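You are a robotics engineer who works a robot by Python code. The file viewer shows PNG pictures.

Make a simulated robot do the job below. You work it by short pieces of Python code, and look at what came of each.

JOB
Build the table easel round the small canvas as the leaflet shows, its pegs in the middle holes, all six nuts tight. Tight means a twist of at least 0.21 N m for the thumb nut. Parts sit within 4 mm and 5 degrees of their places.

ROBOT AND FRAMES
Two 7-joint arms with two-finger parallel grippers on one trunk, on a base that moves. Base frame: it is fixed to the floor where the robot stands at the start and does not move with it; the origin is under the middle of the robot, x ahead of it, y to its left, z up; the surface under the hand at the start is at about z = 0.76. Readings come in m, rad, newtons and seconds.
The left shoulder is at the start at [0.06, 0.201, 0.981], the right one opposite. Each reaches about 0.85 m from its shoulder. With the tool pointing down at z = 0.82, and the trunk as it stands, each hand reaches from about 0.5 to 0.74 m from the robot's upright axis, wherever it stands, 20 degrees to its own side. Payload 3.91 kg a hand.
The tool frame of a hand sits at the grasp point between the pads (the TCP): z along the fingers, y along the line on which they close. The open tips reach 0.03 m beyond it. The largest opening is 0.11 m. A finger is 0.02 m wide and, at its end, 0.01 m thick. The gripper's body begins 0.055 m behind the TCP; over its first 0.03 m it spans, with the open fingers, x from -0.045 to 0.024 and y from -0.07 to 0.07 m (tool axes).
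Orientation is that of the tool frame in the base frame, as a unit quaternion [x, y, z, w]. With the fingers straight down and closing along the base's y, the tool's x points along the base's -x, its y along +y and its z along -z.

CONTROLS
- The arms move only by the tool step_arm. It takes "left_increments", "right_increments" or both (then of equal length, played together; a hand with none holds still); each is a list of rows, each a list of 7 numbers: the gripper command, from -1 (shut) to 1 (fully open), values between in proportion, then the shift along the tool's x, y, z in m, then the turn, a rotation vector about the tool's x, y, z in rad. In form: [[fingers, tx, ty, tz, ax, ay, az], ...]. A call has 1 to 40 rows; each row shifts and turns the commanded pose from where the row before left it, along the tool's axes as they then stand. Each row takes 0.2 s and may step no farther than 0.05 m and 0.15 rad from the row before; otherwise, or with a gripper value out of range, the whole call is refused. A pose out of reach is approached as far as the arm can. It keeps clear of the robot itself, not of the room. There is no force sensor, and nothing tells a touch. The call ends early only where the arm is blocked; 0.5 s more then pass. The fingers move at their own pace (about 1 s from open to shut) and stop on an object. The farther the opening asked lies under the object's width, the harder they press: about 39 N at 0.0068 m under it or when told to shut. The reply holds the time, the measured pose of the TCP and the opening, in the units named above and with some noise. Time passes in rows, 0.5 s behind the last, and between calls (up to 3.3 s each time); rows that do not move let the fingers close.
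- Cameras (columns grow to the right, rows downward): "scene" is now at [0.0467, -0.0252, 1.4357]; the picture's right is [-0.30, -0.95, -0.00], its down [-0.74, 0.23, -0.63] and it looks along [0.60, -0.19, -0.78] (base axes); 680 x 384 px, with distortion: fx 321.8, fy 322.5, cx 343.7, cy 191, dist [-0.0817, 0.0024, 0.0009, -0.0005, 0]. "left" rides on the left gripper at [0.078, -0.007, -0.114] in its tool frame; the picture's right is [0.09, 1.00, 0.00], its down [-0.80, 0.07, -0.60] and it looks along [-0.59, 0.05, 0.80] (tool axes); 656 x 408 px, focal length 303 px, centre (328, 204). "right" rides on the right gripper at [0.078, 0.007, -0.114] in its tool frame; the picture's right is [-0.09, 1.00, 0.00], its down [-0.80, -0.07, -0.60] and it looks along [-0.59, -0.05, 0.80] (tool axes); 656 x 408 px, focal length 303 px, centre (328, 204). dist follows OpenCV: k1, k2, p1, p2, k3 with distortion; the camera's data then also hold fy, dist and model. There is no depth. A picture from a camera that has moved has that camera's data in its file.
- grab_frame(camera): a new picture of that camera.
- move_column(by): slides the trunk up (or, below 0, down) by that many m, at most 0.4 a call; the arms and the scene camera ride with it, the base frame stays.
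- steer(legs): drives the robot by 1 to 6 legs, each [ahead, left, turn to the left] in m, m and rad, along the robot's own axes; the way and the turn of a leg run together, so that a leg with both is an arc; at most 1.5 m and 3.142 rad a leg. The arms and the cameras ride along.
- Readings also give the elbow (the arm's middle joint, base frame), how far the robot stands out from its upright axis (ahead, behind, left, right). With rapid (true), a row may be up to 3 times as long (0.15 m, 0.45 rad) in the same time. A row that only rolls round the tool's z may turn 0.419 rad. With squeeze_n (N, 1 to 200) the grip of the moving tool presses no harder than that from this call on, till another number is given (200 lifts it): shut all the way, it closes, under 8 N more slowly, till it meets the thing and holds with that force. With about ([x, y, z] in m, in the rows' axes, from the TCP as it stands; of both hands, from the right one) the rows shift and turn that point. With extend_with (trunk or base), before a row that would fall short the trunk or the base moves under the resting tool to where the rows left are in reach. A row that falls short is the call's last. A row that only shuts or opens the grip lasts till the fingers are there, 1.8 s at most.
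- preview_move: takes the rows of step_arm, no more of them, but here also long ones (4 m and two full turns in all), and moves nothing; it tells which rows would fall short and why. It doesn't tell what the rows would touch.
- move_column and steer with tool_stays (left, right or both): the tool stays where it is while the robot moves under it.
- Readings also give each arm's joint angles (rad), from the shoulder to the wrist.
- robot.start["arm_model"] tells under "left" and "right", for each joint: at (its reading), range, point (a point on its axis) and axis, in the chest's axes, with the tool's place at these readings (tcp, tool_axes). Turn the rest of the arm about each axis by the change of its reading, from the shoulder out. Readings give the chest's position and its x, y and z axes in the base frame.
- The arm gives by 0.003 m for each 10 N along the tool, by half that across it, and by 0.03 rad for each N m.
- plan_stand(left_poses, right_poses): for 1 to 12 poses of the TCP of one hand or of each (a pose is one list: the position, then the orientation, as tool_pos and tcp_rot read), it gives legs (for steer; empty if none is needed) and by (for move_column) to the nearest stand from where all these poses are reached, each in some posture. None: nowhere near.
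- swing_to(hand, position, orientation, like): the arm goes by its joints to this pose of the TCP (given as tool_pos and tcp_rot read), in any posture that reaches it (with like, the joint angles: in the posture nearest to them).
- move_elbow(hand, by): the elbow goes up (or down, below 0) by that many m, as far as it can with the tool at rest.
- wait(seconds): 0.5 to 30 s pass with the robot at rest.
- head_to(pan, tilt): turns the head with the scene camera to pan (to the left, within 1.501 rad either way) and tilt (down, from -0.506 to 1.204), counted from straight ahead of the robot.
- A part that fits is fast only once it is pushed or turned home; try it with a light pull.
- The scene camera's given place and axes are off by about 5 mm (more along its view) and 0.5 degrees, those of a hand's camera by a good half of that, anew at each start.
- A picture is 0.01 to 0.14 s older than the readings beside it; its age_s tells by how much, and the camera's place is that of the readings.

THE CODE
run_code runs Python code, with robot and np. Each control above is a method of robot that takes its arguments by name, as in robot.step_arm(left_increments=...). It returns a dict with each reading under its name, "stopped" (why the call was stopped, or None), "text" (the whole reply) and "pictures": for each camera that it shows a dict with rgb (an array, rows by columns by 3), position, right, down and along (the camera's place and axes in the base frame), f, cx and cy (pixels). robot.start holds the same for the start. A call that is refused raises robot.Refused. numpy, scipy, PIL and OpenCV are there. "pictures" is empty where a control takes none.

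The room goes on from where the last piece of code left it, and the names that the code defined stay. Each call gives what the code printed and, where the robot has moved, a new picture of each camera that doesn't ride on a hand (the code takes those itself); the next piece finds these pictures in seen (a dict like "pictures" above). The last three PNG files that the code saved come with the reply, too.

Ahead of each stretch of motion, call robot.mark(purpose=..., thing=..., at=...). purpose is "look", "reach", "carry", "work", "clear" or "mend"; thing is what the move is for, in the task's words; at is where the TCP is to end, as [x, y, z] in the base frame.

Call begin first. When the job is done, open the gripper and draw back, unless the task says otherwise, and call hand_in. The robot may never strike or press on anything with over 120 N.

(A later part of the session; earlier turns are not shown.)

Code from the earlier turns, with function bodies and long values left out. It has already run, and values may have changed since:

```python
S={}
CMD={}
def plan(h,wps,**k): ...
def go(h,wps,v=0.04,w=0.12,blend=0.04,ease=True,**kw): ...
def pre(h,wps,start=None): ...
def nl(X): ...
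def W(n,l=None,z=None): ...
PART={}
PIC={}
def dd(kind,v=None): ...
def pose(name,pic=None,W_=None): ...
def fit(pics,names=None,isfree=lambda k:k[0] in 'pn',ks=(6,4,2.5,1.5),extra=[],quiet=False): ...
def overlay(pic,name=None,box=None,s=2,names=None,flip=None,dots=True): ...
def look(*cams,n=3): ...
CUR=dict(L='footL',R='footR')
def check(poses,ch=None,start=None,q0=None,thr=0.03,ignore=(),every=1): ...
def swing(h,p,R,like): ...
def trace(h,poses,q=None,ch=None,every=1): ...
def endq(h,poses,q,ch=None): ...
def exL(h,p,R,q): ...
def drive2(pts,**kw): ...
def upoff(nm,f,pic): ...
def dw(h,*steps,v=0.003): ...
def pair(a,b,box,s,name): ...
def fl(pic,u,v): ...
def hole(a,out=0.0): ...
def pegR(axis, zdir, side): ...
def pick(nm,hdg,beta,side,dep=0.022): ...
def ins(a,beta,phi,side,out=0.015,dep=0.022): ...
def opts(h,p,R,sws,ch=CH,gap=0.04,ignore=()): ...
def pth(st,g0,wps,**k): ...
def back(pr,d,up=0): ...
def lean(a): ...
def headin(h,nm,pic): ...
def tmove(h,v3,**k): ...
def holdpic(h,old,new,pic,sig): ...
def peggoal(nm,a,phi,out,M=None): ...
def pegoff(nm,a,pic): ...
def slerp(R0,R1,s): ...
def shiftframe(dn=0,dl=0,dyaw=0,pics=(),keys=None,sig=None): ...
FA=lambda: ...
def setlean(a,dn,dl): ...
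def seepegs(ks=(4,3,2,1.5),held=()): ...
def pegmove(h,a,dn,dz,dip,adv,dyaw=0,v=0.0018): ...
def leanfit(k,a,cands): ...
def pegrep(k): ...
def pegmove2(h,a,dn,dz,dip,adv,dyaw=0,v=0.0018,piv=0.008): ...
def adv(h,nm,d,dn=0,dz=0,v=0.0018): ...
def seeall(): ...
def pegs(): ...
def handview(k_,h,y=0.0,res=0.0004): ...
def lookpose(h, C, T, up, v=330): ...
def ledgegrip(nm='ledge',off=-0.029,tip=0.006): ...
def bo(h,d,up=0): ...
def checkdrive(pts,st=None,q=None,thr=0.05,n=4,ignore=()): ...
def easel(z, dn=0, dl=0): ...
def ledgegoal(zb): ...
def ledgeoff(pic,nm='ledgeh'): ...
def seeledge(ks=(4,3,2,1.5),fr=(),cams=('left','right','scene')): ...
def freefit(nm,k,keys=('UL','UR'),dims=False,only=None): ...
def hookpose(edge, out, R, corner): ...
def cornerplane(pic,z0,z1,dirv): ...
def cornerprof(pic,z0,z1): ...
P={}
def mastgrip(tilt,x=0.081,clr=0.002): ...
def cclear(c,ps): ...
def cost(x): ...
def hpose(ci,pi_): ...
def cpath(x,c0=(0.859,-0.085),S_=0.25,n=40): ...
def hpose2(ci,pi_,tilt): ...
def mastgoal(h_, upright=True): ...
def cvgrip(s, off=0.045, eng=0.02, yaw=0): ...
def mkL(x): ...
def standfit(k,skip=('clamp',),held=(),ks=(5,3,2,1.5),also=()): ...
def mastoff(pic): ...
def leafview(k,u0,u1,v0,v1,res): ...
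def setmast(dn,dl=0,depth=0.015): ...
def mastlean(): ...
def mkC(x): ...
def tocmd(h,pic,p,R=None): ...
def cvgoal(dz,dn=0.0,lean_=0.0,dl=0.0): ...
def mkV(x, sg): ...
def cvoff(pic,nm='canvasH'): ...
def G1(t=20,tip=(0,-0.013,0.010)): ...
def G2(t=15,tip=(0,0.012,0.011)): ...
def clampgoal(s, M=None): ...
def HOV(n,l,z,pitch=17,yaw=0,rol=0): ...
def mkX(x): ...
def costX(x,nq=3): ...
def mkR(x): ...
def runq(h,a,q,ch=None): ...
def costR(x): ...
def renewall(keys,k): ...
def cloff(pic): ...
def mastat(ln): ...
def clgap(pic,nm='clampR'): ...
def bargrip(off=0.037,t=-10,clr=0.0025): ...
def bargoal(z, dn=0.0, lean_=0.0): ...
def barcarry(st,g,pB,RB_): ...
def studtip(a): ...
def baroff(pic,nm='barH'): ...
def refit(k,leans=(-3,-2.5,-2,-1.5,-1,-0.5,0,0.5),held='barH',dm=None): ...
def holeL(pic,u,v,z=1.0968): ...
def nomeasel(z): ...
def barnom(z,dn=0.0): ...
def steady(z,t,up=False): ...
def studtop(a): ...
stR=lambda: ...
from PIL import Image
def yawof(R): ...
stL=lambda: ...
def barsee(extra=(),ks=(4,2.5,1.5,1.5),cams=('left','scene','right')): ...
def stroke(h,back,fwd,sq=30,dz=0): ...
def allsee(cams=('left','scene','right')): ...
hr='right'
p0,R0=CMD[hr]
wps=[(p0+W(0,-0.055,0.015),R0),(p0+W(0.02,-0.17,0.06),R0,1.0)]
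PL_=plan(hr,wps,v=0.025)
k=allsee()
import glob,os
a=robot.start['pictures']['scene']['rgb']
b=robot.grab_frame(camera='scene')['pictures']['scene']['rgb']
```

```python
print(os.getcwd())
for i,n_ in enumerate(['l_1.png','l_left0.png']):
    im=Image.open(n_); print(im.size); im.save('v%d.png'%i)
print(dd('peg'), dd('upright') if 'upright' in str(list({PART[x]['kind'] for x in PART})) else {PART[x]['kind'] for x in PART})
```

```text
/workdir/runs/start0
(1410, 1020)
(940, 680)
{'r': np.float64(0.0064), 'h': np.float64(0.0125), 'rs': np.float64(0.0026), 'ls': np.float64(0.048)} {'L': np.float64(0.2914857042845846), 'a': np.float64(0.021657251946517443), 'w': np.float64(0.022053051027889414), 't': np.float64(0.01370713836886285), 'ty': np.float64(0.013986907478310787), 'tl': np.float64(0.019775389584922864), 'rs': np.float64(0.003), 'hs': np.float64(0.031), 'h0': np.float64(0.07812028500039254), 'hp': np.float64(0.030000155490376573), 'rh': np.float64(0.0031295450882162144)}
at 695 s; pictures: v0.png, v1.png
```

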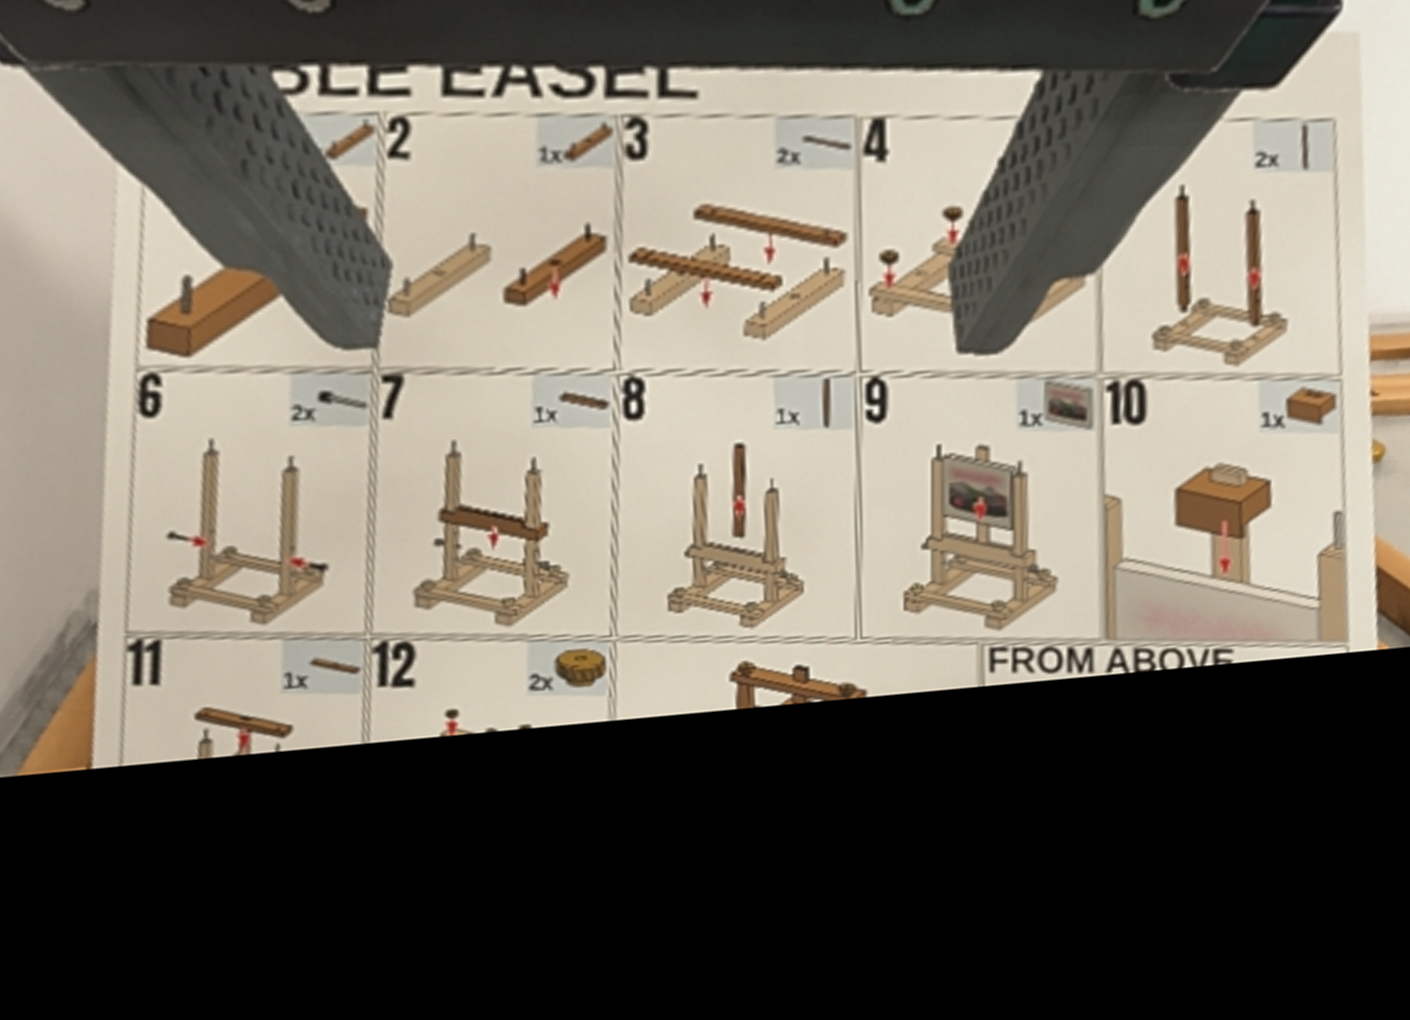

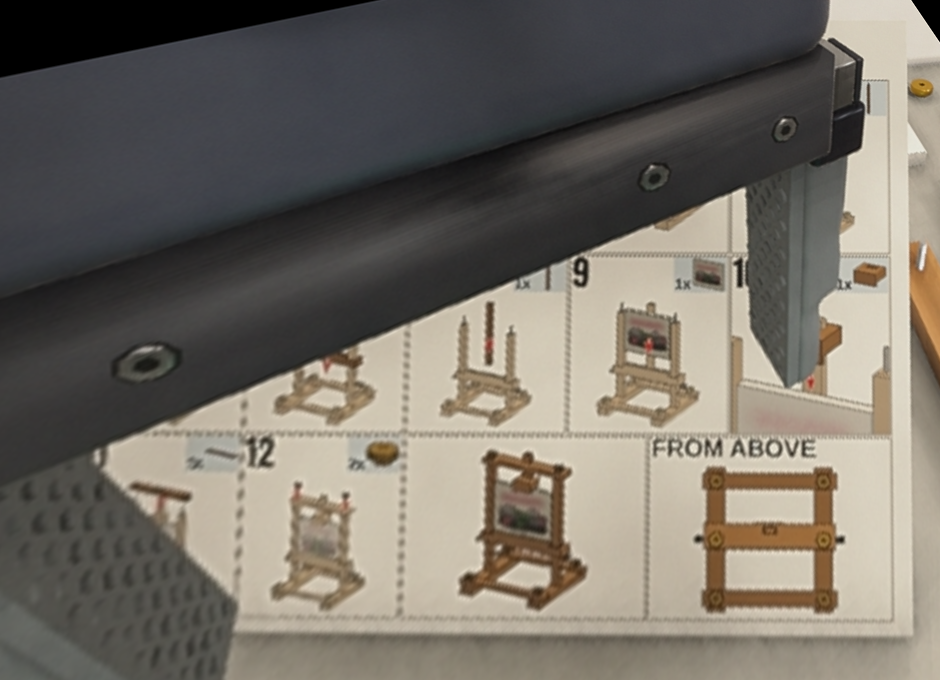

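```python
k=look('left','scene','right'); fr=renewall(['PL','PR'],k)
fit(k,isfree=lambda q:q[0]=='n' or q in fr,ks=(3,2,1.5,1.5)); pegs()
for s_ in 'LR': print(s_,nl(pose(CUR['P'+s_])[:3,3]),nl(hole('U'+s_)[0]))
overlay(k[1],'o2.png',box=(380,275,520,325),s=8); overlay(k[2],'o3.png',box=(280,290,350,380),s=8)
print(S['left_gap'],S['right_gap'],nl(S['left'][0]),nl(S['right'][0]))
```

```text
left192 766 med|r| 0.19; scene192 488 med|r| 0.19; right192 779 med|r| 0.18; 
peg L head out 15.8 tilt [ 1.4 -0.  -0.1]
peg R head out 14.4 tilt [ 0.3  0.  -0.4]
L [ 0.584  -0.3016  0.858 ] [ 0.584  -0.3174  0.858 ]
R [ 0.5833 -0.5544  0.8581] [ 0.583  -0.5401  0.8584]
0.108 0.1098 [ 0.6758 -0.0986  1.1629] [ 0.6031 -0.7209  1.0323]
at 695 s; pictures: o2.png, o3.png
```

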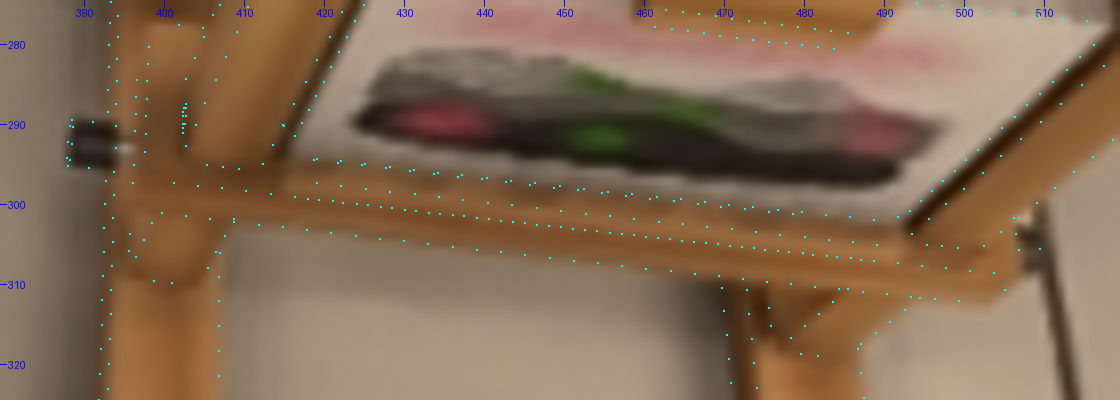

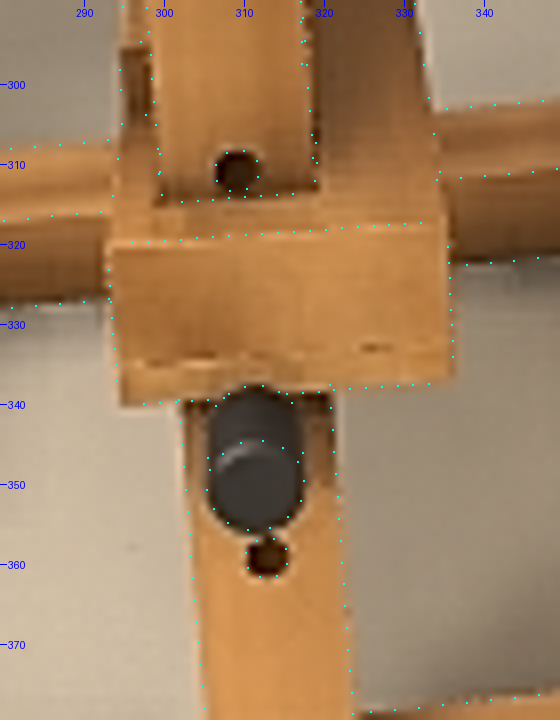

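Request:
hand_in()

```text
Handed in.
```

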